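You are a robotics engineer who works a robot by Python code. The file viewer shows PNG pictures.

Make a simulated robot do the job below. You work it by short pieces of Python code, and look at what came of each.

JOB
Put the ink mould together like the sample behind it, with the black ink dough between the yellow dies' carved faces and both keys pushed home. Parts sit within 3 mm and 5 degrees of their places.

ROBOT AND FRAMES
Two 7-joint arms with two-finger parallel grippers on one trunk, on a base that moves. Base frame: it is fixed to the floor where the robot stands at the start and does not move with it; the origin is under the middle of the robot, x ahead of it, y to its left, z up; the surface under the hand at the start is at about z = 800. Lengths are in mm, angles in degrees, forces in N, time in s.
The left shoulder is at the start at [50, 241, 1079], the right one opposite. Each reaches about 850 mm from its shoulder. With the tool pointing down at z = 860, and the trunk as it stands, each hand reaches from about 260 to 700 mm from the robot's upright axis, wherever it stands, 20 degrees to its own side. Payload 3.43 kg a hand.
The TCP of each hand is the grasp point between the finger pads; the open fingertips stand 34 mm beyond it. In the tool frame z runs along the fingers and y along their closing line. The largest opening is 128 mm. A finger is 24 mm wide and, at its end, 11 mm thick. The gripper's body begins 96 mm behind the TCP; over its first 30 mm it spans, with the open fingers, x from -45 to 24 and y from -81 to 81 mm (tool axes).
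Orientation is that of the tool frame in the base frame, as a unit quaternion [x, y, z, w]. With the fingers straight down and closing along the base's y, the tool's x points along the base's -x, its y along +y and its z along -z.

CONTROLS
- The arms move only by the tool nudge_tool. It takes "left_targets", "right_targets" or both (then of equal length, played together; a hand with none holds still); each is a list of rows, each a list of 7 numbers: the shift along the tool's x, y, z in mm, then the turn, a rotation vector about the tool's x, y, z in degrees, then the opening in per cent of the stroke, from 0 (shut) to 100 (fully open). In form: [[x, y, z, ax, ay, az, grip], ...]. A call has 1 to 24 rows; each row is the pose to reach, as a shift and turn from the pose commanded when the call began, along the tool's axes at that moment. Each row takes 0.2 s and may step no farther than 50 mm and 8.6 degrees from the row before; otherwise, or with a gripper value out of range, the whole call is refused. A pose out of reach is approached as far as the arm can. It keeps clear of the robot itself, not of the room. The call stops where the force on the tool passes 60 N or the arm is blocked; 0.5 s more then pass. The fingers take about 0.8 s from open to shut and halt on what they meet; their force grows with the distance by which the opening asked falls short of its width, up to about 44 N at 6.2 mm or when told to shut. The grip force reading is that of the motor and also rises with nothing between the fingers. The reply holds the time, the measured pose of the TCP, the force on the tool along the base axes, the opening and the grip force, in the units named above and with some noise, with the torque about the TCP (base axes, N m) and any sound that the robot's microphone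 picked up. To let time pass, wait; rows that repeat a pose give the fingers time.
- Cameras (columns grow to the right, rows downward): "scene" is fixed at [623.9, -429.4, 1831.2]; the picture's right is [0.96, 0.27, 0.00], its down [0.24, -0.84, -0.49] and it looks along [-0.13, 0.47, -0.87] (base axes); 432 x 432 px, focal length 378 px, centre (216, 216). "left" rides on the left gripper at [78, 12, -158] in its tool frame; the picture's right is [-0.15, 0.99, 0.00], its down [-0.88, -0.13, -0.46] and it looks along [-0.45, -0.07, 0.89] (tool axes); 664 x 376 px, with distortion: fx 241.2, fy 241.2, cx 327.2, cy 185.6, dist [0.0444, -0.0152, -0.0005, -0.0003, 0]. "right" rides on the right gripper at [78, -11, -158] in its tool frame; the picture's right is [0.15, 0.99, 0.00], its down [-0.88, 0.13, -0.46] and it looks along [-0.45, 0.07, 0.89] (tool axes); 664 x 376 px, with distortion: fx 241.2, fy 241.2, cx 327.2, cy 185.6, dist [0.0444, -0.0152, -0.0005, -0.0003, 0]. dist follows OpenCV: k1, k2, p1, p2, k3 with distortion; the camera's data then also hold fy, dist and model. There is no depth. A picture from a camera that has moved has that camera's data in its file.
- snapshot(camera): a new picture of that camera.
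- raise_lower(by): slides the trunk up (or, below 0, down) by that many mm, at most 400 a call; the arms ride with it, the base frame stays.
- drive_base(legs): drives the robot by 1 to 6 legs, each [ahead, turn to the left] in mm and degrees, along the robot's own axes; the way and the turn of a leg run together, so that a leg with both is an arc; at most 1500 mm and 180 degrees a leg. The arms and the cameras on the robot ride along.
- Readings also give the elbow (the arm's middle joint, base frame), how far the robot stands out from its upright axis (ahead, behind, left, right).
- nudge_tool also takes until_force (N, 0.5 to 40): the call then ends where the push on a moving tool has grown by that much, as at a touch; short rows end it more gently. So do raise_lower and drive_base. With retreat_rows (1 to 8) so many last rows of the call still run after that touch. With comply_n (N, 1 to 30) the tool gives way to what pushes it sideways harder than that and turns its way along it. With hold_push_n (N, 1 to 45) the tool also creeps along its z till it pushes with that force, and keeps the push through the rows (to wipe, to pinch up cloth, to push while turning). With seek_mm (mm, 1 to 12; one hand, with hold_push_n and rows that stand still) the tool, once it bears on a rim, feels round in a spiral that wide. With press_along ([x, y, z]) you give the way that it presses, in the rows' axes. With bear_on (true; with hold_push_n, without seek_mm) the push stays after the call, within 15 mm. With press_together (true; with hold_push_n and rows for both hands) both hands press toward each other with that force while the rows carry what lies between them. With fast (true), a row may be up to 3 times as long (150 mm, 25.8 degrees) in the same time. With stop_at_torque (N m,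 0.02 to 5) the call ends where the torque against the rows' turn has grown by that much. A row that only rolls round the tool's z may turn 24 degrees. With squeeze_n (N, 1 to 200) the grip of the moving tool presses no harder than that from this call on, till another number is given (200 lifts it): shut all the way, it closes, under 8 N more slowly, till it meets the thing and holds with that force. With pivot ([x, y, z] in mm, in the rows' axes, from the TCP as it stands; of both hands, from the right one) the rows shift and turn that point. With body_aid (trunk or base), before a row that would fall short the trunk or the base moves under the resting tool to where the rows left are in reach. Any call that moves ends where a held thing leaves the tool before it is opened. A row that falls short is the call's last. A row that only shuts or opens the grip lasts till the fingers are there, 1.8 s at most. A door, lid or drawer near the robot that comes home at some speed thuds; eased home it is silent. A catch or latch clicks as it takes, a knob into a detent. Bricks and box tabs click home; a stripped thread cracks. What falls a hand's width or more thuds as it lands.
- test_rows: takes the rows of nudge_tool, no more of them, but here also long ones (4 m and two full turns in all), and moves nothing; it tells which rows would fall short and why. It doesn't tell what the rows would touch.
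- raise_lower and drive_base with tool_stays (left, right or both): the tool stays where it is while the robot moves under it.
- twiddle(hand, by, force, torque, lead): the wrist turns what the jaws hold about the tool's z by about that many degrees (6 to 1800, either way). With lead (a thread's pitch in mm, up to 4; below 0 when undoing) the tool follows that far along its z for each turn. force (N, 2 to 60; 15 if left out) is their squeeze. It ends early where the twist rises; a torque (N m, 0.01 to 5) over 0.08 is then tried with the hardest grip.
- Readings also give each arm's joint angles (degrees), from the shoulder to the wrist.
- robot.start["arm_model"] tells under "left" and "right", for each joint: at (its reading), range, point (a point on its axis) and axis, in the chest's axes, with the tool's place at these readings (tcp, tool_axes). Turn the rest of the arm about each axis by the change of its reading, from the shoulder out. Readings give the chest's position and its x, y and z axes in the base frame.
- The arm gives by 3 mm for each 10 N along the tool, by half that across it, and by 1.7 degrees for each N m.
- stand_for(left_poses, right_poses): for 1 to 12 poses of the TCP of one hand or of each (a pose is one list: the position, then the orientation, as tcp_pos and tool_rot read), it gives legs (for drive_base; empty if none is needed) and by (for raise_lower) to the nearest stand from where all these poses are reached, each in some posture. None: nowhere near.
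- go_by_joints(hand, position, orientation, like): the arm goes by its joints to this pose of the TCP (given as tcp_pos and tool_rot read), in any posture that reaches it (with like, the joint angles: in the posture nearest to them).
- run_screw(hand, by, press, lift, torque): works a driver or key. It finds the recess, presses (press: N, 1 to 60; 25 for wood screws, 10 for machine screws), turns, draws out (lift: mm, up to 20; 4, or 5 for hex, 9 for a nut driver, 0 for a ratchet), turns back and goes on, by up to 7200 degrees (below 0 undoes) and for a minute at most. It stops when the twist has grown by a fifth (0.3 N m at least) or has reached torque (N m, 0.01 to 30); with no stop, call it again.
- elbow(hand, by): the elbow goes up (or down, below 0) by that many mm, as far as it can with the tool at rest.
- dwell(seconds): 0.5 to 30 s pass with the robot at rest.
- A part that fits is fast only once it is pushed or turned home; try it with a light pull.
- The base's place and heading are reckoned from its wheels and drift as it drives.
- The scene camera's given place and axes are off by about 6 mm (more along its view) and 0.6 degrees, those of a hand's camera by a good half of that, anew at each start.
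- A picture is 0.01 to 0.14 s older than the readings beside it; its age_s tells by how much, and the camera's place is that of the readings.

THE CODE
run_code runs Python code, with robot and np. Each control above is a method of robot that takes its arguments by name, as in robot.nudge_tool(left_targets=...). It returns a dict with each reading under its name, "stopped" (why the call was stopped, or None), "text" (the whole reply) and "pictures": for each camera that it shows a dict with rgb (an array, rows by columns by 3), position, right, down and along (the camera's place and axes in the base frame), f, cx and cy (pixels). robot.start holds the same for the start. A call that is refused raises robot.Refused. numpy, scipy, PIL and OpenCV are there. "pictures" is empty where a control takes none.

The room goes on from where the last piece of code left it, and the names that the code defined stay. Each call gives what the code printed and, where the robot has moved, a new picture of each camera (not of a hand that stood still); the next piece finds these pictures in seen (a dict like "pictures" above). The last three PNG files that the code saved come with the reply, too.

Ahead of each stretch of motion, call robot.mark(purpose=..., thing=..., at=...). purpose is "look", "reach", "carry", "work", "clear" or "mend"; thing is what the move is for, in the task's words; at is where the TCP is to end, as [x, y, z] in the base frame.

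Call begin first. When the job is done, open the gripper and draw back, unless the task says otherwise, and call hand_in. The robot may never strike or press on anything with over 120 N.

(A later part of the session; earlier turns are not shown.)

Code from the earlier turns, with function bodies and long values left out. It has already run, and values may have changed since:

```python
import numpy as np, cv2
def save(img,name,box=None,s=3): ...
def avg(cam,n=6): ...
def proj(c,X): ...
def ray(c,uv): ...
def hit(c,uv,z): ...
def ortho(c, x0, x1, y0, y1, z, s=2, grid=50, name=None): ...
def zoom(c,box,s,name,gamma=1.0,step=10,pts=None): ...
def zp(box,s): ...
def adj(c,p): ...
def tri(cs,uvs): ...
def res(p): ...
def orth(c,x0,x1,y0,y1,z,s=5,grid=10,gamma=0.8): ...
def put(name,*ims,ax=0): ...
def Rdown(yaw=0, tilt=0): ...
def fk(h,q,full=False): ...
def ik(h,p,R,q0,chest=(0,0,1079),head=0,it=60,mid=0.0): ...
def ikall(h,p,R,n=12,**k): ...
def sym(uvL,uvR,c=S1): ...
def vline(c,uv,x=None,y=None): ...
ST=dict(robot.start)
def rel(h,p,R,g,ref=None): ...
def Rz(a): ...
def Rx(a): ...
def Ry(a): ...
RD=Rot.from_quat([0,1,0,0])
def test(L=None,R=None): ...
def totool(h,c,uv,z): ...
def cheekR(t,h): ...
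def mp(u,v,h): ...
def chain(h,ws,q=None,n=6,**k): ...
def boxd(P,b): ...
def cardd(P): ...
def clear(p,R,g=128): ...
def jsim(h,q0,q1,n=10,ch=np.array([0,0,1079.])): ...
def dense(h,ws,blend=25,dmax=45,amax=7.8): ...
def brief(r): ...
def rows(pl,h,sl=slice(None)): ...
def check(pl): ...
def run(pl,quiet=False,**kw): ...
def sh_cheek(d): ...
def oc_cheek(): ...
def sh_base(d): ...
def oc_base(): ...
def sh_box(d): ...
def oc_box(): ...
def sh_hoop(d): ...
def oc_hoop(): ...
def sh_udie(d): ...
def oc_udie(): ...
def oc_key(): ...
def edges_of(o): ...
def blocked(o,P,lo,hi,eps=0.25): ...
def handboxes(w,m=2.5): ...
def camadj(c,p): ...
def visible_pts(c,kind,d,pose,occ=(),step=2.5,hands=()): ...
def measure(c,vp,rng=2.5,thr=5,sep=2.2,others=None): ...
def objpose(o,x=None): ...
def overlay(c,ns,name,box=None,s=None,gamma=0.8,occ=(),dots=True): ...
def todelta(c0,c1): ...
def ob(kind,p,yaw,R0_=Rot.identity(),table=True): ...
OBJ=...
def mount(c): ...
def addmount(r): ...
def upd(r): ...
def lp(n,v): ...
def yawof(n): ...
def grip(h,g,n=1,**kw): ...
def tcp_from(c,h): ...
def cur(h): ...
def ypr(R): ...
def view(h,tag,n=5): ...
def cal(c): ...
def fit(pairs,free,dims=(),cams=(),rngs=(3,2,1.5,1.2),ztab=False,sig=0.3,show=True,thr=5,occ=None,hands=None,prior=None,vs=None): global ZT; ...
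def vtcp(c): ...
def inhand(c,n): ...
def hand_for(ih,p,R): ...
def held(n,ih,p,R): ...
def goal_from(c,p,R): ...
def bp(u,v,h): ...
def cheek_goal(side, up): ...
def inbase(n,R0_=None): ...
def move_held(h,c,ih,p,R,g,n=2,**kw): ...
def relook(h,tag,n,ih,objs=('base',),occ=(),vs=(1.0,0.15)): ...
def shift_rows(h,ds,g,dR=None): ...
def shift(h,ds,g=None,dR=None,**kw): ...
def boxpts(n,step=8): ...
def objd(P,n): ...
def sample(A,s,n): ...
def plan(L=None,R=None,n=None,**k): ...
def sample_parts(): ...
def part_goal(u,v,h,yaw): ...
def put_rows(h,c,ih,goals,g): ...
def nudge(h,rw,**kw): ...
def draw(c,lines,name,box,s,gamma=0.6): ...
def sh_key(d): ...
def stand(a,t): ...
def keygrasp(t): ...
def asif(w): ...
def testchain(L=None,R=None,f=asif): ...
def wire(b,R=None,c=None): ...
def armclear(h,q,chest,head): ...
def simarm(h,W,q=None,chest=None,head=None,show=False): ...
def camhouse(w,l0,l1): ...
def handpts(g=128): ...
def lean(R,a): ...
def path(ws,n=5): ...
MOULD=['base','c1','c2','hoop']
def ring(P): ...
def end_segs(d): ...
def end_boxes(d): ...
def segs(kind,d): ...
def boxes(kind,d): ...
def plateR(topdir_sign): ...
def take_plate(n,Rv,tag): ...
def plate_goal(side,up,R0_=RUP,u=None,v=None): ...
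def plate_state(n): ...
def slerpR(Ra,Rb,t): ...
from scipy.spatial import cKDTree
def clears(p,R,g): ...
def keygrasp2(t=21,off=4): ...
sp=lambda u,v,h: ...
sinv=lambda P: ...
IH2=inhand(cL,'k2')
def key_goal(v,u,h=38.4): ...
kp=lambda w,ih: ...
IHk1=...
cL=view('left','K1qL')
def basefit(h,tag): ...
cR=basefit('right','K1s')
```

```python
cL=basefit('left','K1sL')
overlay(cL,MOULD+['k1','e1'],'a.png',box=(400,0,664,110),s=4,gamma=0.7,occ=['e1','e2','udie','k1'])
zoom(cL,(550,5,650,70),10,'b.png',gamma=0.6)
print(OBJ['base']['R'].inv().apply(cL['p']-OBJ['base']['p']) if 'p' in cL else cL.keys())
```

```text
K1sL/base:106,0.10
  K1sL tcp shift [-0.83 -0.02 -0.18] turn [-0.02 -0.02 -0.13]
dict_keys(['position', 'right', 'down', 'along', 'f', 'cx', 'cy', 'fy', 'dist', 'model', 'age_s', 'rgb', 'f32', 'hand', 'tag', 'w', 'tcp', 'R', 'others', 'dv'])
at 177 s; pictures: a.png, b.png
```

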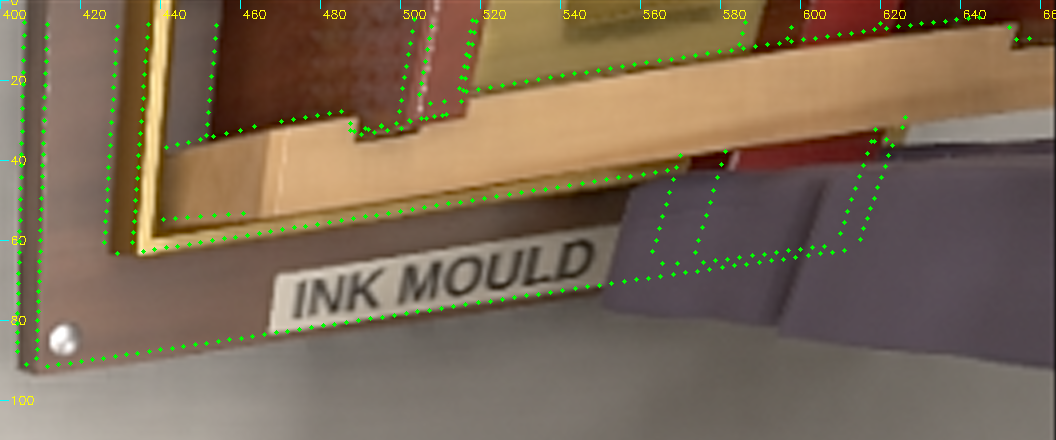

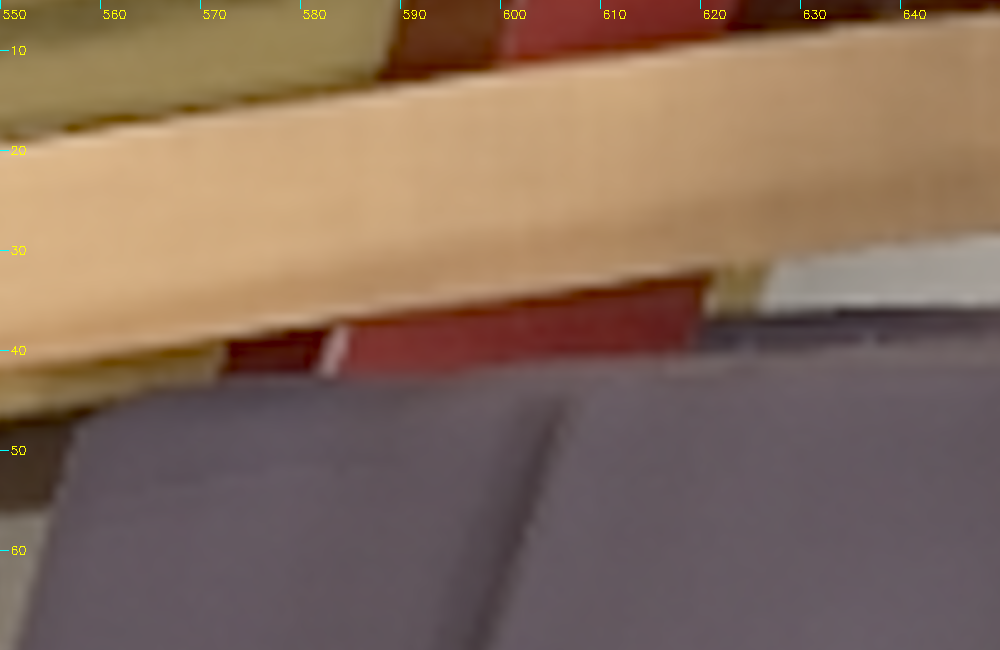

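```python
OBJ['k1']['p'],OBJ['k1']['R']=key_goal(-29.6,-30,37.9)
robot.mark(purpose='clear',thing='first key',at=[365.,-260.,928.])
r=grip('right',40)
pR,RR=cur('right'); pL,RL=cur('left')
ph_,Rh_=hand_for(IH2,*key_goal(30.5,-111)); g_,Rg_=goal_from(cL,ph_,Rh_); print(g_,ypr(Rg_))
plR=plan(R=[(pR+[-6,0,24],RR,40),(np.array([365,-260,928.]),RR,40)],n=8,blend=12)
plL=plan(L=[(np.array([g_[0]-2,g_[1]+25,g_[2]+6]),Rg_,15),(g_,Rg_,15)],n=8)
lag=2
pl={'right':plR['right']+[plR['right'][-1]]*lag,'left':[(pL,RL,15)]*lag+plL['left']}
print([int(cKDTree(a[1].apply(handpts(a[2]))+a[0]).query(b[1].apply(handpts(b[2]))+b[0])[0].min()) for a,b in zip(pl['left'],pl['right'])])
B=OBJ['base']; print(np.round([B['R'].inv().apply(w[0]-B['p']) for w in pl['right']]))
print(np.round([B['R'].inv().apply(w[1].apply(IH2[0]+IH2[1].apply([72.3,0,0]))+w[0]-B['p']) for w in pl['left']],1))
ok=check(pl); simarm('left',pl['left']); simarm('right',pl['right'])
```

```text
t 177.7 stopped: None
  left [360.9, 121.8, 922.2] ypr [-176.68    0.23    0.12] F [0.2, -1.1, -0.1] M [0.02, -0.02, 0.0] w 26.6 gf 43.4 q [ 87.  28. -97. 121.  83. -84. -93.]
  right [421.3, -93.2, 890.6] ypr [-177.82    0.69   -0.1 ] F [-0.8, -0.1, 0.1] M [0.03, 0.02, -0.02] w 39.8 gf 0.1 q [  95.   40. -113.  122.  -98.   71.   90.]
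  ["right joints allow a turn about the tool's z of: [80.0, -260.0]", 'chest position: [41.0, -7.2, 1212.9]']
[338.95 -34.16 892.32] [-176.45    0.31   -0.01]
[62, 90, 102, 106, 110, 108, 96, 80, 69, 65]
[[ -51.  -32.   93.]
 [ -62.  -60.  100.]
 [ -72.  -91.  102.]
 [ -83. -122.  105.]
 [ -93. -152.  107.]
 [-102. -177.  109.]
 [-106. -191.  110.]
 [-108. -195.  111.]
 [-108. -195.  111.]
 [-108. -195.  111.]]
[[-10.4 185.2  70.2]
 [-10.4 185.2  70.2]
 [-13.8 169.8  67.2]
 [-19.3 144.1  62.1]
 [-24.9 118.5  57. ]
 [-30.5  92.8  51.9]
 [-35.7  67.1  46.7]
 [-37.7  46.3  42.2]
 [-37.6  34.6  39.4]
 [-37.5  30.6  38.5]]
right 10 rows; nearest ('sample', 278) lowest 876
left 10 rows; nearest ('panel', 220) lowest 858
every row is in reach
left arm nearest ('screen', 156) ik error 0 end q [ 81.  -2. -99. 104.  79. -84. -79.] elbow [ 354.  264. 1164.]
right arm nearest ('sample', 318) ik error 0 end q [ 105.   84. -118.  142. -100.   80.   67.] elbow [ 237. -528. 1217.]
at 178 s; pictures: scene, right
```

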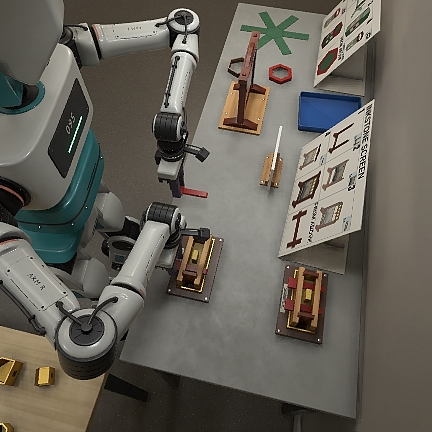

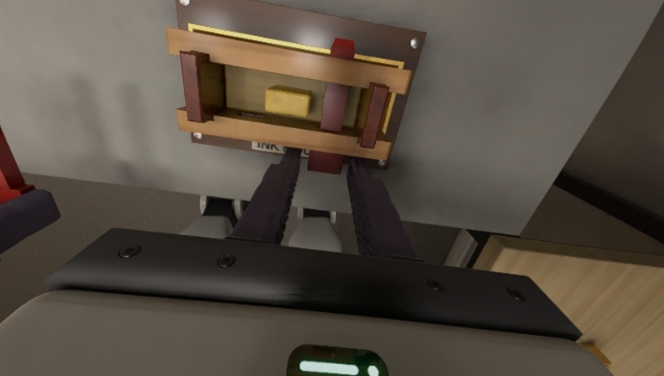

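```python
plR=plan(R=[(pR+[-14,0,34],RR,40),(np.array([365,-260,935.]),RR,40)],n=9,blend=8,dmax=32)
plL=plan(L=[(np.array([g_[0]-14,g_[1]+105,g_[2]+20]),Rg_,15),(np.array([g_[0]-8,g_[1]+20,g_[2]+4]),Rg_,15),(g_,Rg_,15)],n=9)
lag=len(plR['right'])+2-len(plL['left'])
pl={'right':plR['right']+[plR['right'][-1]]*2,'left':[(pL,RL,15)]*lag+plL['left']}
print([int(cKDTree(a[1].apply(handpts(a[2]))+a[0]).query(b[1].apply(handpts(b[2]))+b[0])[0].min()) for a,b in zip(pl['left'],pl['right'])])
print(np.round([B['R'].inv().apply(w[0]-B['p']) for w in pl['right']]))
print(np.round([B['R'].inv().apply(w[1].apply(IH2[0]+IH2[1].apply([72.3,0,0]))+w[0]-B['p']) for w in pl['left']],1))
if check(pl):
    robot.mark(purpose='carry',thing='second key in front of the left hole (right hand draws back)',at=[float(v) for v in g_])
    r=run(pl)
    cL=basefit('left','K2f'); held('k2',IH2,*vtcp(cL)); print(inbase('k2'), 'tip',B['R'].inv().apply(lp('k2',[72.3,0,4.9])-B['p']))
    overlay(cL,MOULD+['k2','k1'],'a.png',box=(270,0,470,110),s=5,gamma=0.7,occ=['e1','e2','udie','k1','k2'])
    cR=basefit('right','K2fR')
    overlay(cR,MOULD+['k2','k1'],'b.png',box=(0,0,250,140),s=4,gamma=0.7,occ=['e1','e2','udie','k1','k2'])
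```

```text
[62, 73, 88, 98, 104, 109, 106, 95, 80, 70, 66]
[[ -53.  -31.   90.]
 [ -63.  -42.  108.]
 [ -72.  -71.  110.]
 [ -80.  -99.  112.]
 [ -88. -127.  114.]
 [ -96. -156.  115.]
 [-103. -178.  117.]
 [-107. -191.  117.]
 [-108. -195.  118.]
 [-108. -195.  118.]
 [-108. -195.  118.]]
[[-10.4 185.2  70.2]
 [-10.4 185.2  70.2]
 [-18.9 173.8  67.5]
 [-33.1 154.8  63. ]
 [-44.4 134.2  58.3]
 [-46.4 110.6  53.7]
 [-45.7  86.8  49.2]
 [-44.7  63.1  44.8]
 [-41.6  44.3  41.2]
 [-38.6  34.   39.2]
 [-37.5  30.6  38.5]]
right 11 rows; nearest ('sample', 278) lowest 873
left 11 rows; nearest ('panel', 220) lowest 858
every row is in reach
t 180.2 stopped: None
  left [341.2, -34.2, 890.5] ypr [-176.68    0.23    0.01] F [-0.5, 0.5, 0.0] M [0.01, 0.03, -0.02] w 26.6 gf 43.8 q [ 81.  -2. -99. 104.  79. -84. -80.]
  right [364.9, -258.7, 936.2] ypr [-177.82    0.69   -0.1 ] F [-0.2, 0.1, 0.2] M [-0.04, 0.05, 0.01] w 39.8 gf 0.0 q [ 104.   84. -115.  142.  -99.   81.   67.]
  ["left joints allow a turn about the tool's z of: [90.0, -260.0]", "right joints allow a turn about the tool's z of: [100.0, -230.0]", 'chest position: [41.4, -8.0, 1214.4]']
K2f/base:143,0.34
  K2f tcp shift [-0.45 -0.2  -0.73] turn [0.02 0.03 0.35]
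(array([-109.57,   30.04,   37.24]), array([ 0.34, -0.03, -0.01])) tip [-37.28  30.47  42.18]
K2fR/base:154,0.17
  K2fR tcp shift [ 0.46 -1.71 -0.1 ] turn [0.11 0.01 0.05]
at 180 s; pictures: scene, right, left, a.png, b.png
```

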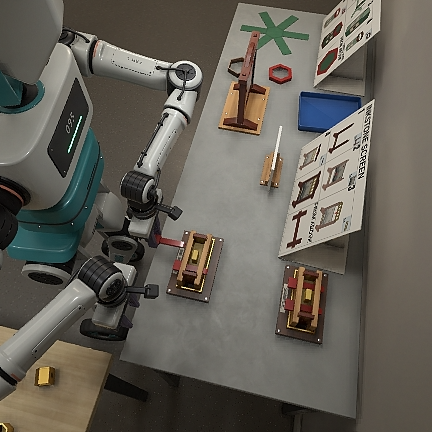

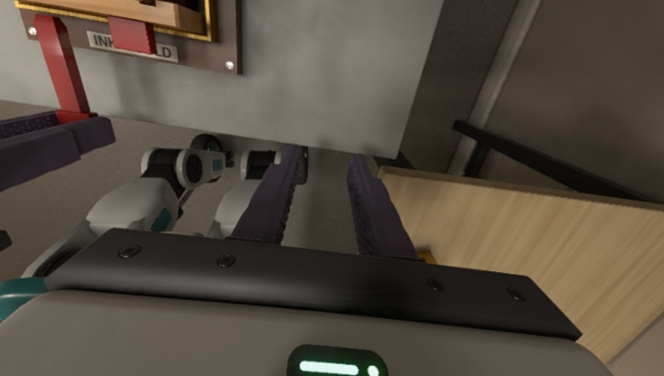

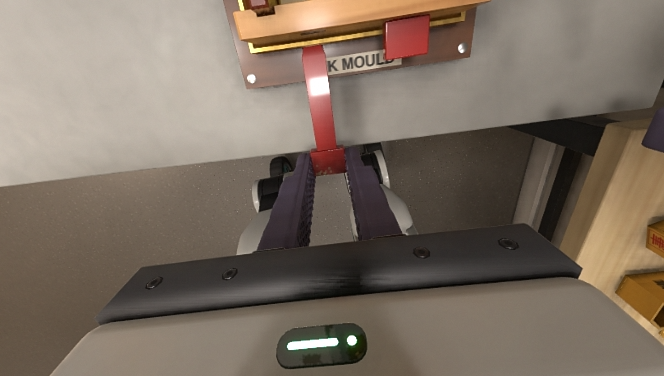

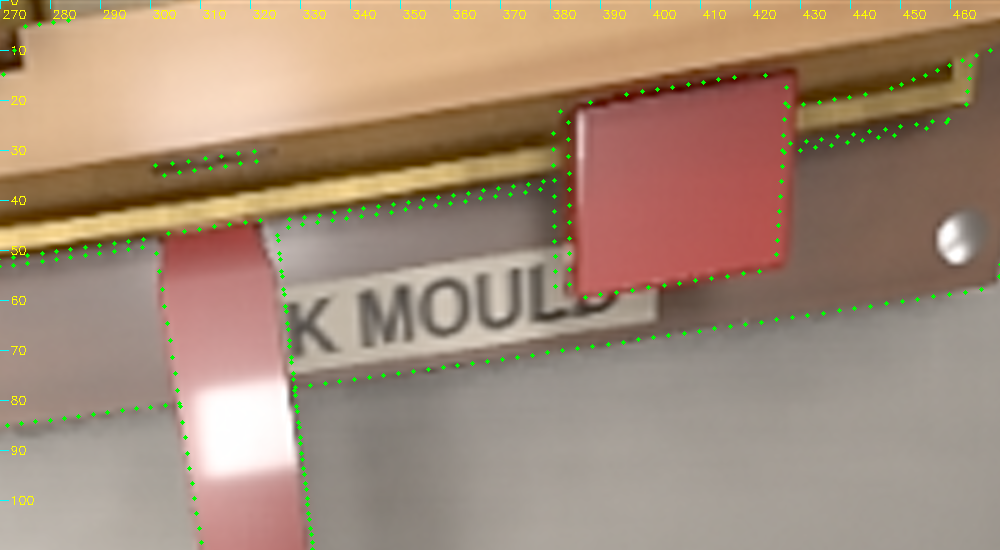

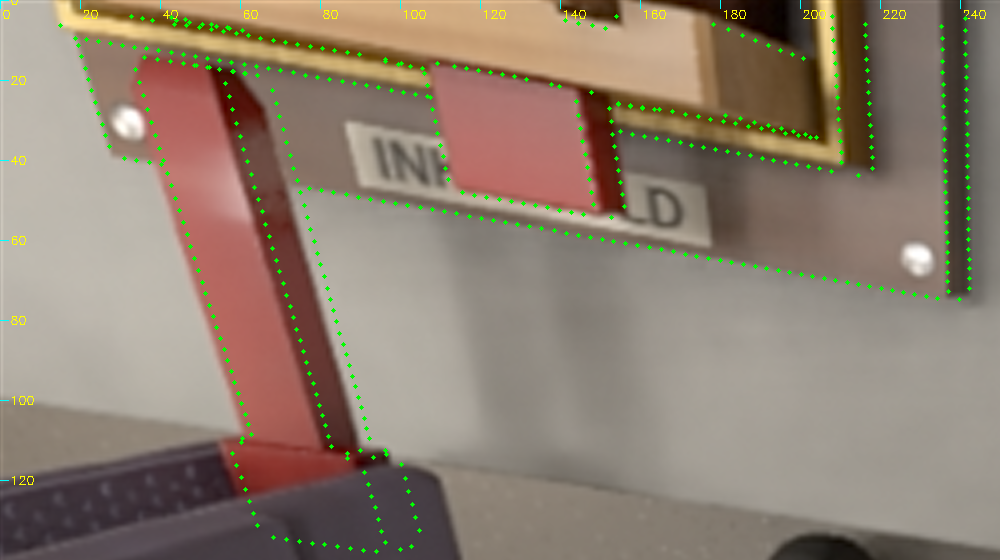

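```python
us=[-106,-102,-98,-93,-88,-83,-78,-73,-68,-63,-59,-55,-51,-46,-41,-37,-33,-30,-28,-27]
goals=[key_goal(30.3,u,37.3) for u in us]
rw=put_rows('left',cL,IH2,goals,15); print(np.round(rw[0],2),np.round(rw[-1],2))
print(robot.test_rows(left_targets=rw)['text'])
robot.mark(purpose='work',thing='second key, pushed home through the cheeks',at=[float(v) for v in hand_for(IH2,*key_goal(30.3,-30))[0]])
r=nudge('left',rw,until_force=10); print([l for l in r['text'].split('\n') if 'sound' in l.lower()])
cL=basefit('left','K2g'); held('k2',IH2,*vtcp(cL)); print(inbase('k2'))
overlay(cL,MOULD+['k1','k2','e1','e2','udie'],'b.png',box=(220,0,500,185),s=4,gamma=0.7,occ=['e1','e2','udie','k1','k2'])
```

```text
[ 3.61 -0.25 -0.05  0.01 -0.03  0.34 11.72] [82.58  1.66  0.46  0.01 -0.03  0.34 11.72]
every row is in reach
t 184.0 stopped: stopped in row 16 (left hand): the force on the tool changed by as much as was asked; the commanded pose now lies on the row's line, as far along as the tool got
  left [402.4, -32.6, 891.2] ypr [-177.14    0.     -0.11] F [-1.2, -1.7, -1.1] M [-0.07, 0.1, -0.1] w 26.6 gf 43.7 q [ 81.  -2. -97.  92.  81. -84. -92.]
  right [364.9, -258.7, 936.3] ypr [-177.82    0.69   -0.1 ] F [0.6, 0.3, -0.5] M [0.01, 0.0, 0.03] w 39.8 gf 0.1 q [ 104.   84. -115.  142.  -99.   81.   67.]
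  ["left joints allow a turn about the tool's z of: [80.0, -280.0]", 'chest position: [41.4, -8.1, 1214.3]', "stopped in row 16 (left hand): the force on the tool changed by as much as was asked; the commanded pose now lies on the row's line, as far along as the tool got"]
[]
K2g/base:141,0.12
  K2g tcp shift [-1.34  1.49 -0.49] turn [ 0.08  0.02 -0.04]
(array([-47.39,  30.35,  37.37]), array([-0.65,  0.21,  0.11]))
at 184 s; pictures: scene, left, b.png
```

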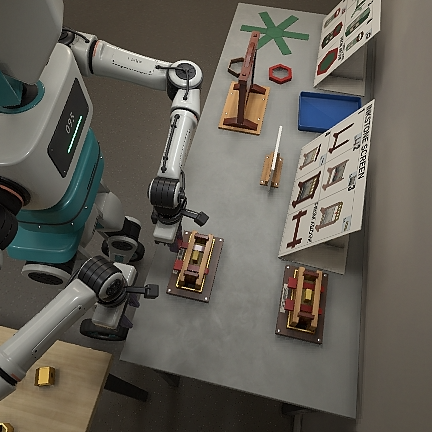

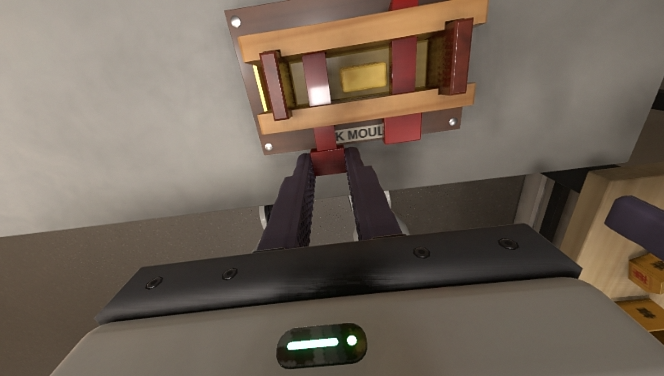

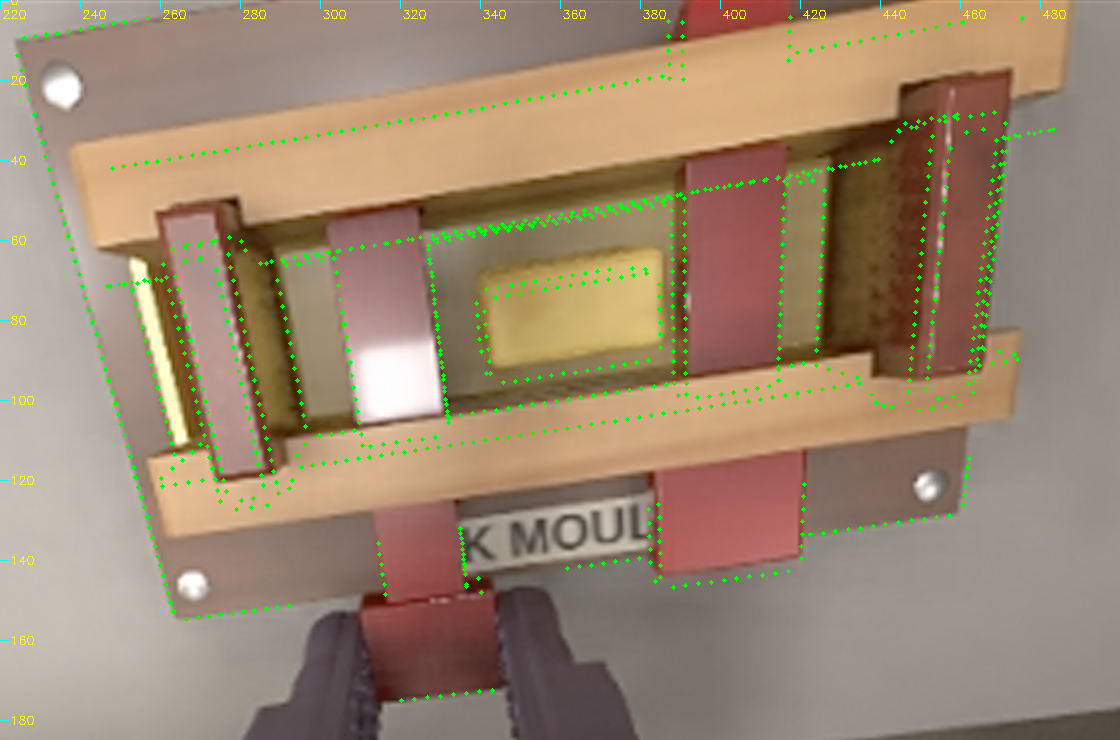

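```python
robot.mark(purpose='mend',thing='second key, eased off where it binds',at=[float(v) for v in cur('left')[0]+[-3.5,-1,-0.8]])
r=shift('left',[[-1.8,-0.5,-0.4],[-3.5,-1.0,-0.8],[-3.5,-1.0,-0.8],[-3.5,-1.0,-0.8]],dR=Rz(0.3)); print(ST['left_mean force'])
cL=basefit('left','K2h'); held('k2',IH2,*vtcp(cL)); print(inbase('k2'))
overlay(cL,MOULD+['k1','k2','e1','e2','udie'],'b.png',box=(220,0,500,185),s=4,gamma=0.7,occ=['e1','e2','udie','k1','k2'])
```

```text
t 184.8 stopped: None
  left [399.6, -32.8, 890.3] ypr [-176.56    0.58   -0.21] F [-0.2, -0.1, -0.5] M [-0.02, 0.0, 0.0] w 26.6 gf 43.5 q [ 81.  -2. -98.  92.  80. -84. -91.]
  right [364.9, -258.5, 936.3] ypr [-177.82    0.69   -0.1 ] F [-1.4, 0.8, 0.2] M [0.0, 0.0, -0.01] w 39.8 gf 0.1 q [ 104.   84. -115.  142.  -99.   81.   67.]
  ["left joints allow a turn about the tool's z of: [80.0, -280.0]", 'chest position: [41.4, -7.9, 1214.4]']
[-0.35, 0.19, -0.14]
K2h/base:141,0.08
  K2h tcp shift [-0.28  0.47 -0.73] turn [-0.08  0.05  0.09]
(array([-50.2 ,  29.89,  37.21]), array([-0.06, -0.16,  0.09]))
at 185 s; pictures: scene, left, b.png
```

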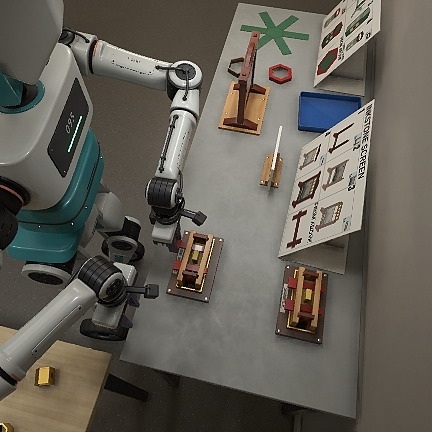

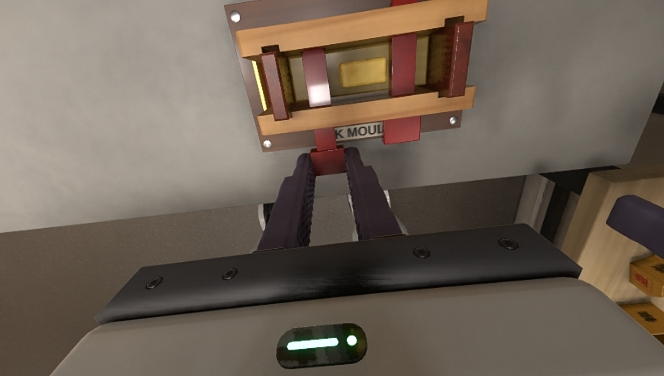

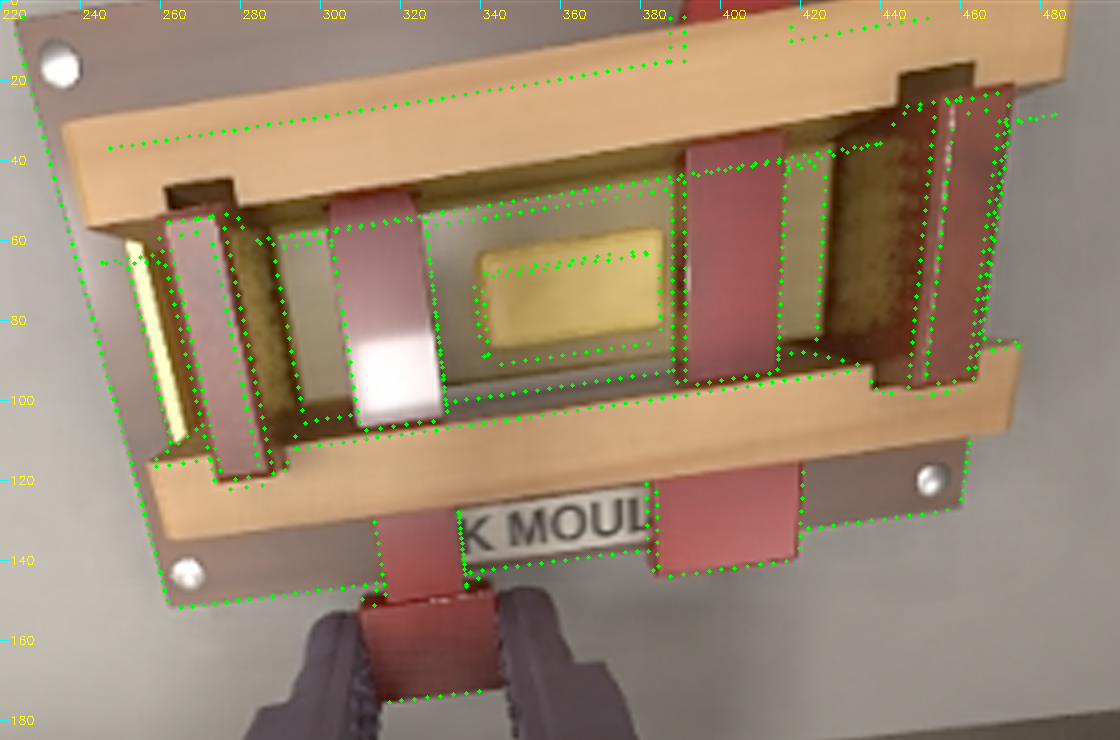

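```python
Rb=B['R']*Ry(12)*Rz(180)*RD; gB=116
def back_pose(u,v=-62.5,h=50): return bp(u,v,h)-Rb.apply([-12,-(gB/2+5.5),34]),Rb
pb,_=back_pose(42); print(pb,ypr(Rb),B['R'].inv().apply(pb-B['p']))
pR,RR=cur('right'); pL,RL=cur('left')
pl=plan(R=[(np.array([500,-225,938.]),slerpR(RR,Rb,0.7),gB),(pb+[4,-4,22],Rb,gB),(pb,Rb,gB)],n=8,blend=15)
ok=check(pl); simarm('right',pl['right'])
Lp=cKDTree(np.vstack([RL.apply(handpts(27))+pL+[d,0,0] for d in (0,12,24)]))
print([int(Lp.query(b[1].apply(handpts(b[2]))+b[0])[0].min()) for b in pl['right']+[back_pose(29.6)+(gB,)]])
mbx=([-35,-76,0],[36,76,75])
print([round(boxd(B['R'].inv().apply(w[1].apply(handpts(w[2]))+w[0]-B['p']),mbx)) for w in pl['right']])
```

```text
[ 530.83 -183.61  898.11] [-177.63  -12.      0.  ] [  60.81 -126.     80.76]
right 8 rows; nearest ('sample', 154) lowest 862
every row is in reach
right arm nearest ('sample', 186) ik error 0 end q [  95.   45. -112.   90.  -77.   79.   49.] elbow [ 397. -400. 1225.]
[60, 48, 45, 35, 39, 54, 50, 50, 43]
[87, 61, 44, 29, 8, 7, 7, 6]
at 185 s; pictures: scene
```

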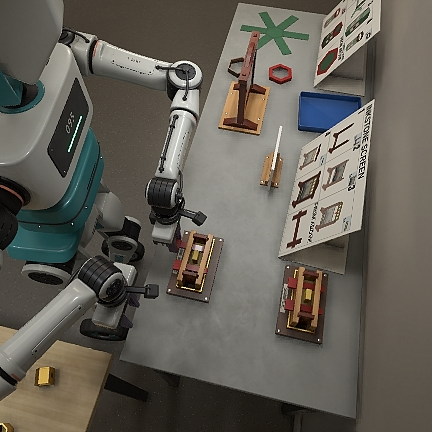

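```python
pb,_=back_pose(44)
pl=plan(R=[(np.array([505,-232,940.]),slerpR(RR,Rb,0.7),gB),(pb+[10,-8,24],Rb,gB),(pb,Rb,gB)],n=9,blend=15)
print([round(boxd(B['R'].inv().apply(w[1].apply(handpts(w[2]))+w[0]-B['p']),mbx)) for w in pl['right']])
if check(pl):
    robot.mark(purpose='mend',thing='far cheek, backed with a finger',at=[float(v) for v in back_pose(29.6)[0]])
    r=run(pl)
    cR=basefit('right','B1')
    p_,R_=vtcp(cR); print('finger corner',B['R'].inv().apply(p_+R_.apply([-12,-(gB/2+5.5),34])-B['p']))
    overlay(cR,MOULD+['k1','e1','e2','udie'],'b.png',box=(60,60,320,240),s=4,gamma=0.7,occ=['e1','e2','udie','k1','k2'])
```

```text
[90, 67, 54, 41, 28, 7, 14, 10, 8]
right 9 rows; nearest ('sample', 153) lowest 862
every row is in reach
t 187.0 stopped: None
  left [399.7, -32.8, 890.3] ypr [-176.45    0.58   -0.21] F [0.7, 0.1, -0.2] M [0.03, 0.01, 0.01] w 26.6 gf 44.2 q [ 81.  -2. -98.  92.  80. -83. -91.]
  right [533.9, -184.2, 897.4] ypr [-177.71  -11.95    0.11] F [-0.2, -0.5, 0.4] M [-0.01, 0.02, 0.0] w 115.3 gf 0.1 q [  93.   45. -110.   89.  -78.   80.   49.]
  ["right joints allow a turn about the tool's z of: [130.0, -220.0]", 'chest position: [42.1, -7.1, 1215.7]']
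B1/base:197,0.07
  B1 tcp shift [ 1.12 -0.32 -0.16] turn [-0.   -0.06 -0.01]
finger corner [ 44.97 -63.98  49.43]
at 187 s; pictures: scene, right, b.png
```

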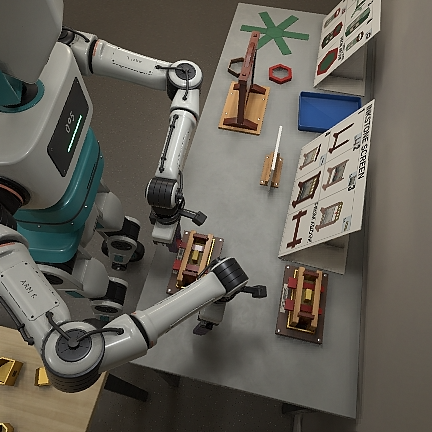

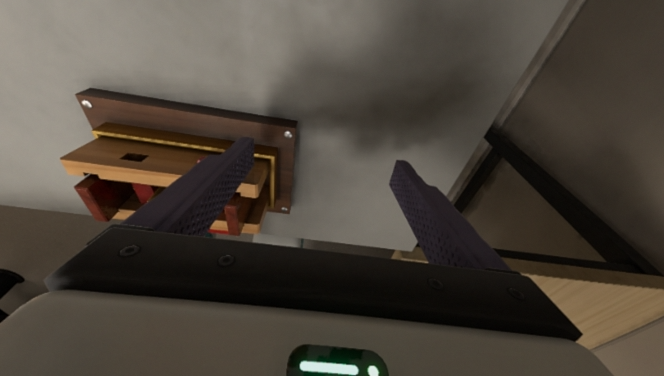

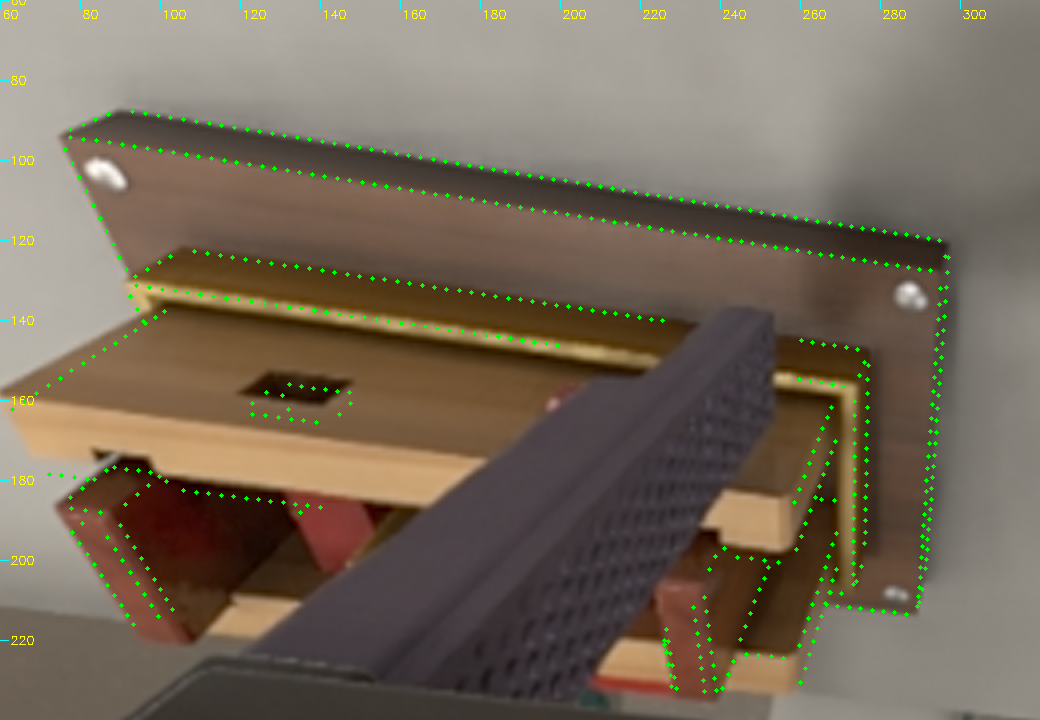

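```python
r=shift('right',[[-4,0.3,0],[-8,0.6,0],[-11,0.8,0],[-13.5,1,0],[-15.3,1,0]],until_force=5)
cR=basefit('right','B2')
p_,R_=vtcp(cR); print('finger corner',B['R'].inv().apply(p_+R_.apply([-12,-(gB/2+5.5),34])-B['p']))
overlay(cR,MOULD+['k1','e1','e2','udie'],'b.png',box=(40,60,320,240),s=4,gamma=0.7,occ=['e1','e2','udie','k1','k2'])
cL=basefit('left','B2L'); held('k2',IH2,*vtcp(cL)); print(inbase('k2'))
overlay(cL,MOULD+['k1','k2','e1','e2','udie'],'a.png',box=(220,0,500,185),s=4,gamma=0.7,occ=['e1','e2','udie','k1','k2'])
```

```text
t 188.4 stopped: None
  left [399.7, -32.8, 890.3] ypr [-176.45    0.58   -0.21] F [-0.8, -0.5, -0.1] M [-0.01, 0.02, 0.0] w 26.6 gf 44.0 q [ 81.  -2. -98.  92.  80. -83. -91.]
  right [518.4, -185.0, 896.3] ypr [-177.92  -11.7    -0.1 ] F [0.1, 0.6, 0.4] M [-0.02, -0.02, -0.03] w 115.3 gf 0.1 q [  93.   47. -110.   94.  -79.   79.   51.]
  ["right joints allow a turn about the tool's z of: [120.0, -220.0]", 'chest position: [42.0, -7.2, 1215.7]']
B2/base:206,0.08
  B2 tcp shift [ 0.52 -0.97  0.01] turn [-0.01 -0.02  0.03]
finger corner [ 29.71 -62.86  49.69]
B2L/base:147,0.08
  B2L tcp shift [-0.28  0.46 -0.64] turn [-0.09  0.06  0.1 ]
(array([-50.11,  29.79,  37.23]), array([-0.04, -0.11,  0.06]))
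at 188 s; pictures: scene, right, b.png, a.png
```

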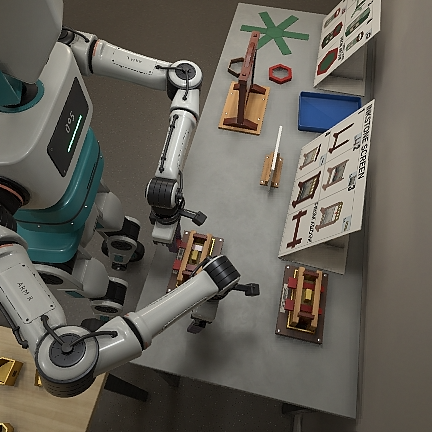

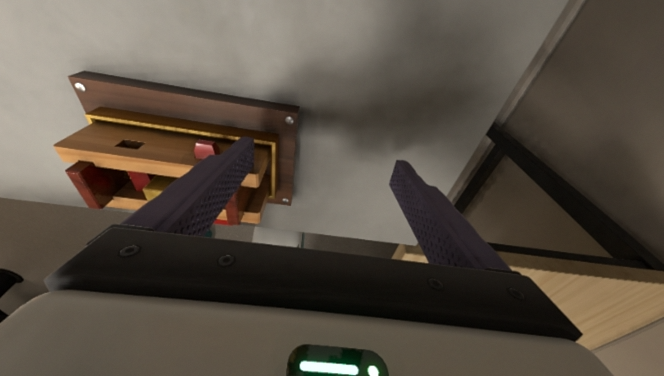

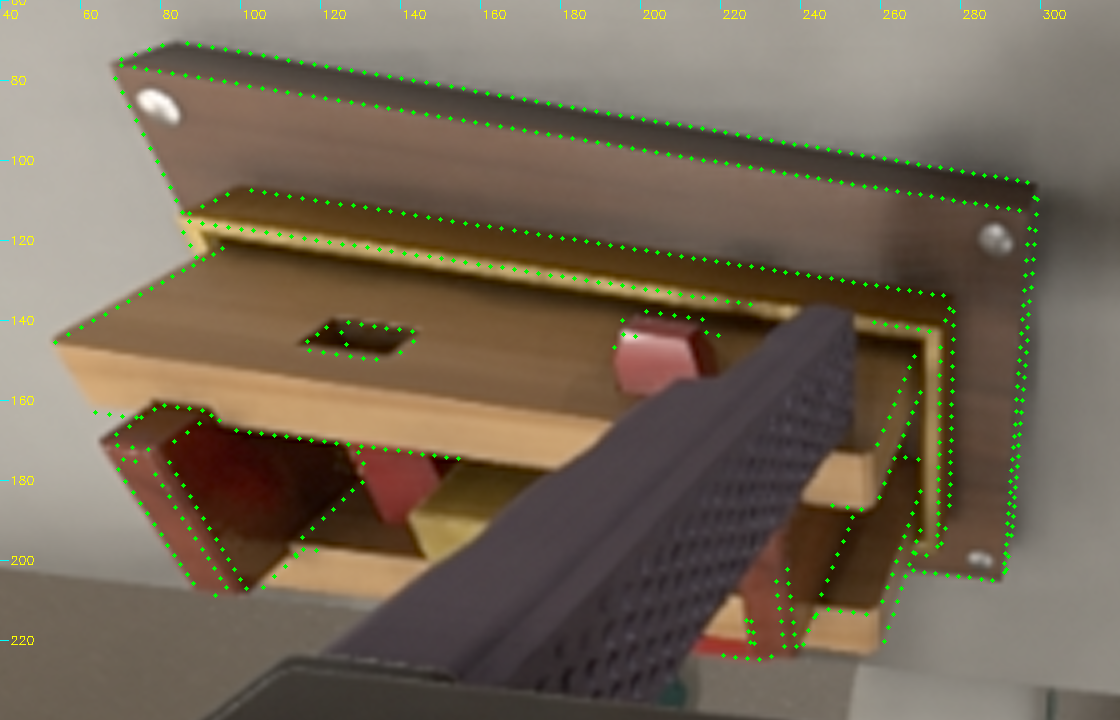

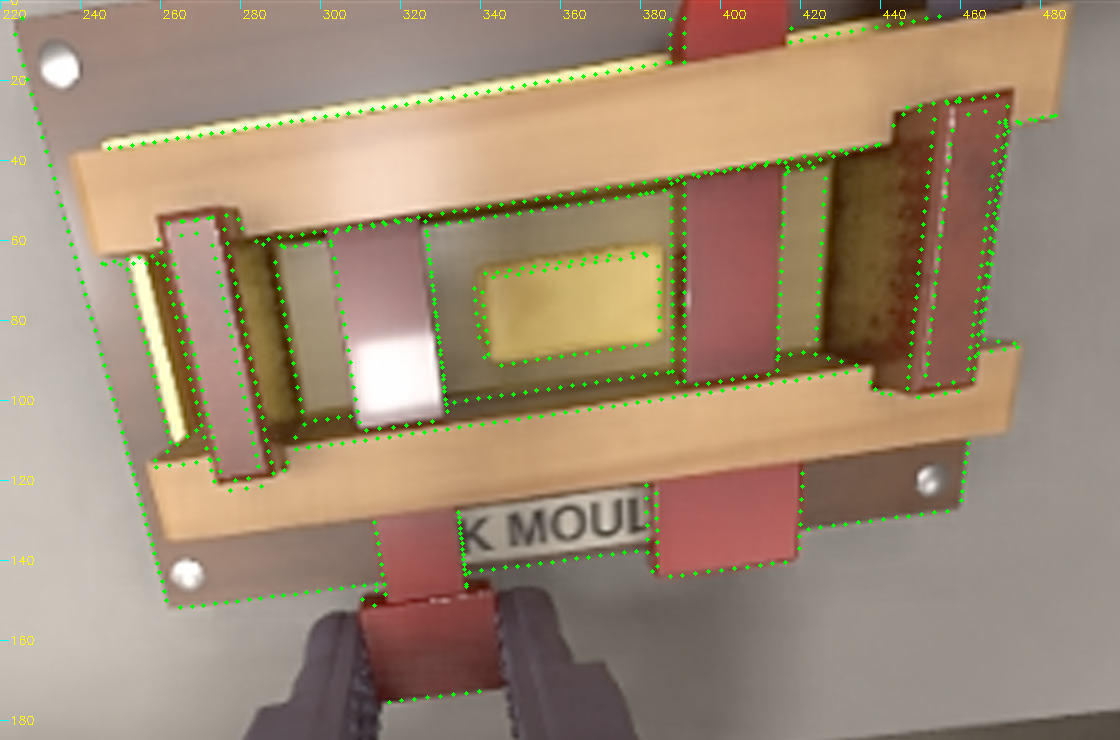

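```python
robot.mark(purpose='work',thing='second key, pushed home',at=[float(v) for v in hand_for(IH2,*key_goal(29.8,-30))[0]])
r=shift('left',[[d,0,0] for d in (2,5,8,11,14,17,19.5,21.5,23,24)],until_force=10); print([l for l in r['text'].split('\n') if 'sound' in l.lower()])
cL=basefit('left','K2i'); held('k2',IH2,*vtcp(cL)); print(inbase('k2'))
overlay(cL,MOULD+['k1','k2','e1','e2','udie'],'a.png',box=(220,0,500,185),s=4,gamma=0.7,occ=['e1','e2','udie','k1','k2'])
cR=basefit('right','B3')
overlay(cR,MOULD+['k1','k2','e1','e2','udie'],'b.png',box=(40,60,320,240),s=4,gamma=0.7,occ=['e1','e2','udie','k1','k2'])
```

```text
t 190.6 stopped: None
  left [420.4, -32.4, 890.1] ypr [-176.68    0.12   -0.34] F [-4.9, 1.4, 3.9] M [0.06, 0.11, -0.02] w 26.6 gf 43.8 q [ 81.  -3. -97.  87.  81. -83. -96.]
  right [518.4, -184.6, 896.7] ypr [-178.05  -11.71    0.03] F [2.1, 0.2, -0.6] M [0.0, -0.05, -0.11] w 115.3 gf 0.2 q [  93.   47. -110.   94.  -79.   79.   52.]
  ["left joints allow a turn about the tool's z of: [70.0, -280.0]", 'chest position: [40.1, -6.9, 1216.9]']
[]
K2i/base:204,0.18
  K2i tcp shift [-0.53 -0.69 -0.94] turn [-0.09  0.09  0.16]
(array([-29.44,  29.85,  37.13]), array([-0.17,  0.27,  0.17]))
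B3/base:205,0.07
  B3 tcp shift [-0.01 -1.43  0.47] turn [-0.01  0.05  0.06]
at 191 s; pictures: scene, left, a.png, b.png
```

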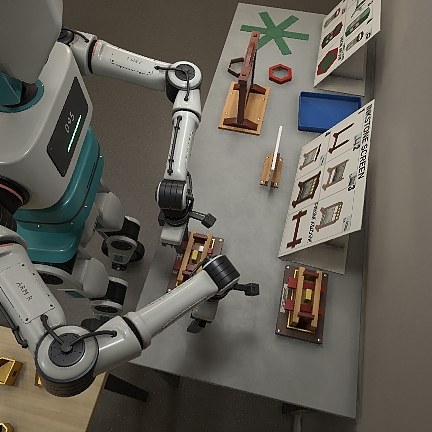

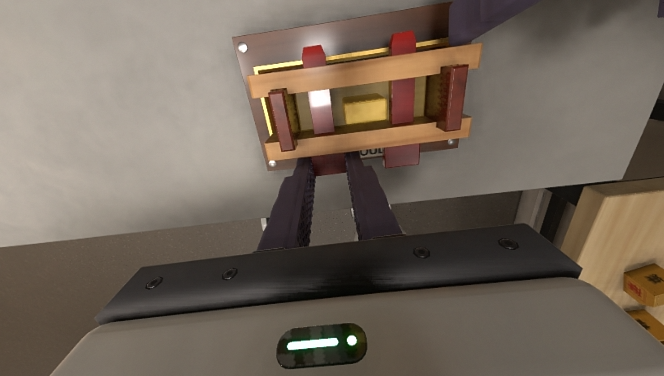

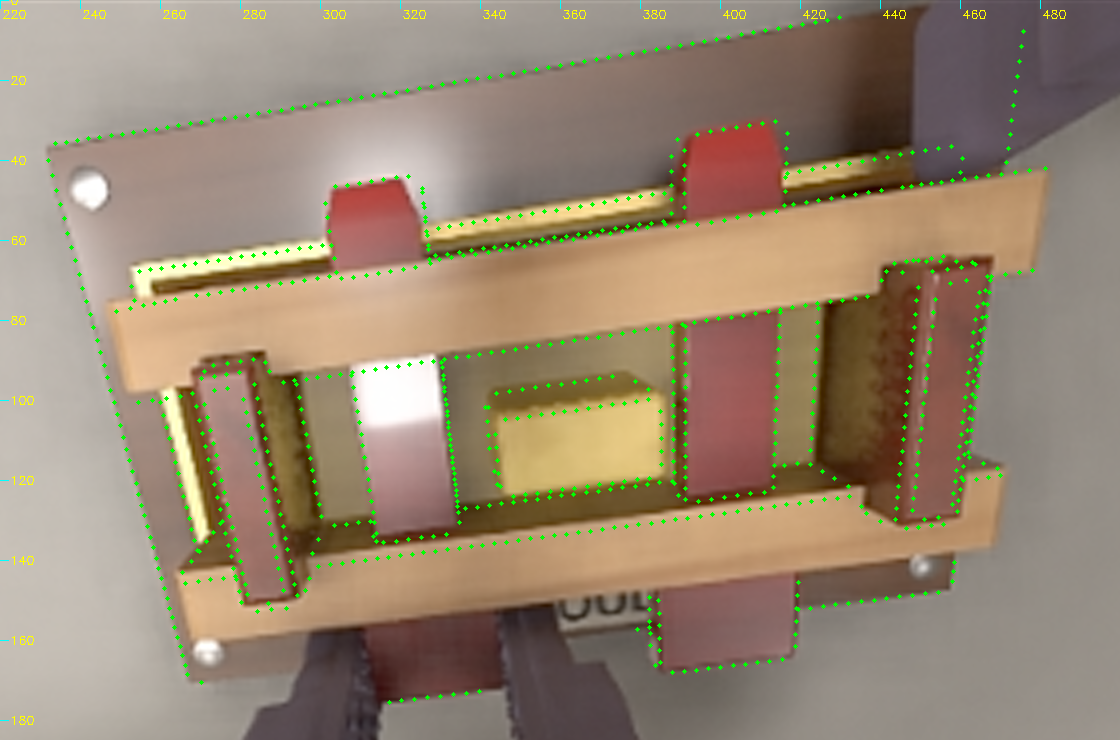

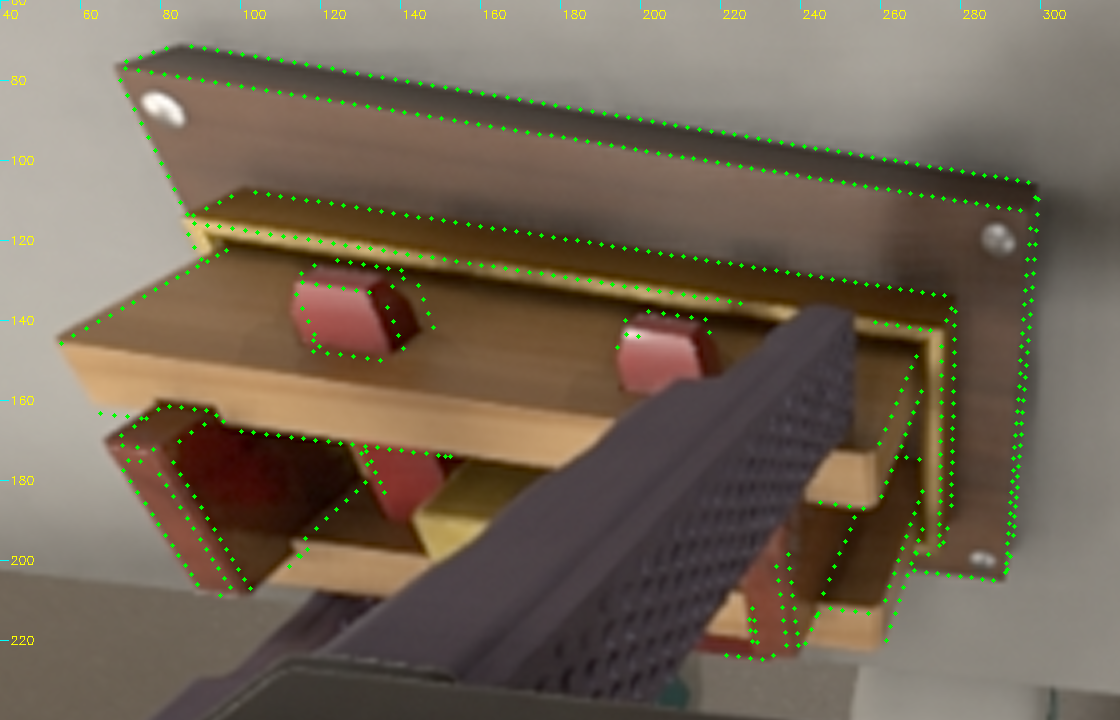

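```python
r=shift('left',[[1.5,0,0.3],[3,0,0.6],[3,0,0.6]]); print(ST['left_mean force'],ST['right_mean force'])
cL=basefit('left','K2j'); held('k2',IH2,*vtcp(cL)); print(inbase('k2'))
r=shift('left',[[-3,0,0],[-5.5,0,0],[-7,0,0],[-7,0,0]]); print(ST['left_mean force'],ST['right_mean force'])
cL=basefit('left','K2k'); held('k2',IH2,*vtcp(cL)); print(inbase('k2'))
overlay(cL,MOULD+['k1','k2','e1','e2','udie'],'a.png',box=(220,0,500,185),s=4,gamma=0.7,occ=['e1','e2','udie','k1','k2'])
```

```text
t 191.4 stopped: None
  left [421.0, -31.7, 891.5] ypr [-177.02    0.01   -0.34] F [-10.9, 1.1, 2.0] M [-0.01, 0.2, -0.12] w 26.6 gf 44.1 q [ 81.  -3. -97.  87.  81. -84. -96.]
  right [518.7, -184.8, 896.8] ypr [-178.28  -11.71    0.05] F [3.8, 0.7, -0.2] M [-0.04, -0.09, -0.18] w 115.3 gf 0.1 q [  93.   47. -110.   94.  -79.   79.   52.]
  ["left joints allow a turn about the tool's z of: [70.0, -280.0]", 'chest position: [40.1, -7.0, 1216.9]']
[-0.35, 0.19, -0.14] [0.29, 0.09, 0.65]
K2j/base:200,0.17
  K2j tcp shift [-0.09 -0.63 -0.19] turn [-0.11  0.09  0.13]
(array([-28.67,  29.83,  37.34]), array([-0.28,  0.58,  0.19]))
t 192.4 stopped: None
  left [419.3, -32.6, 890.5] ypr [-176.68    0.58   -0.33] F [-1.2, 0.9, -0.9] M [-0.02, 0.02, 0.01] w 26.6 gf 43.9 q [ 81.  -3. -97.  88.  80. -83. -95.]
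  right [518.0, -184.9, 896.2] ypr [-177.94  -11.95    0.13] F [0.3, -0.4, 0.4] M [0.01, 0.03, 0.0] w 115.3 gf 0.2 q [  93.   47. -110.   94.  -79.   79.   51.]
  ["left joints allow a turn about the tool's z of: [70.0, -280.0]", 'chest position: [41.0, -6.9, 1215.3]']
[-0.35, 0.19, -0.14] [0.29, 0.09, 0.65]
K2k/base:175,0.11
  K2k tcp shift [-0.8  -0.28 -1.55] turn [-0.02  0.    0.11]
(array([-30.75,  29.42,  37.17]), array([ 0.07, -0.16,  0.23]))
at 192 s; pictures: scene, a.png
```

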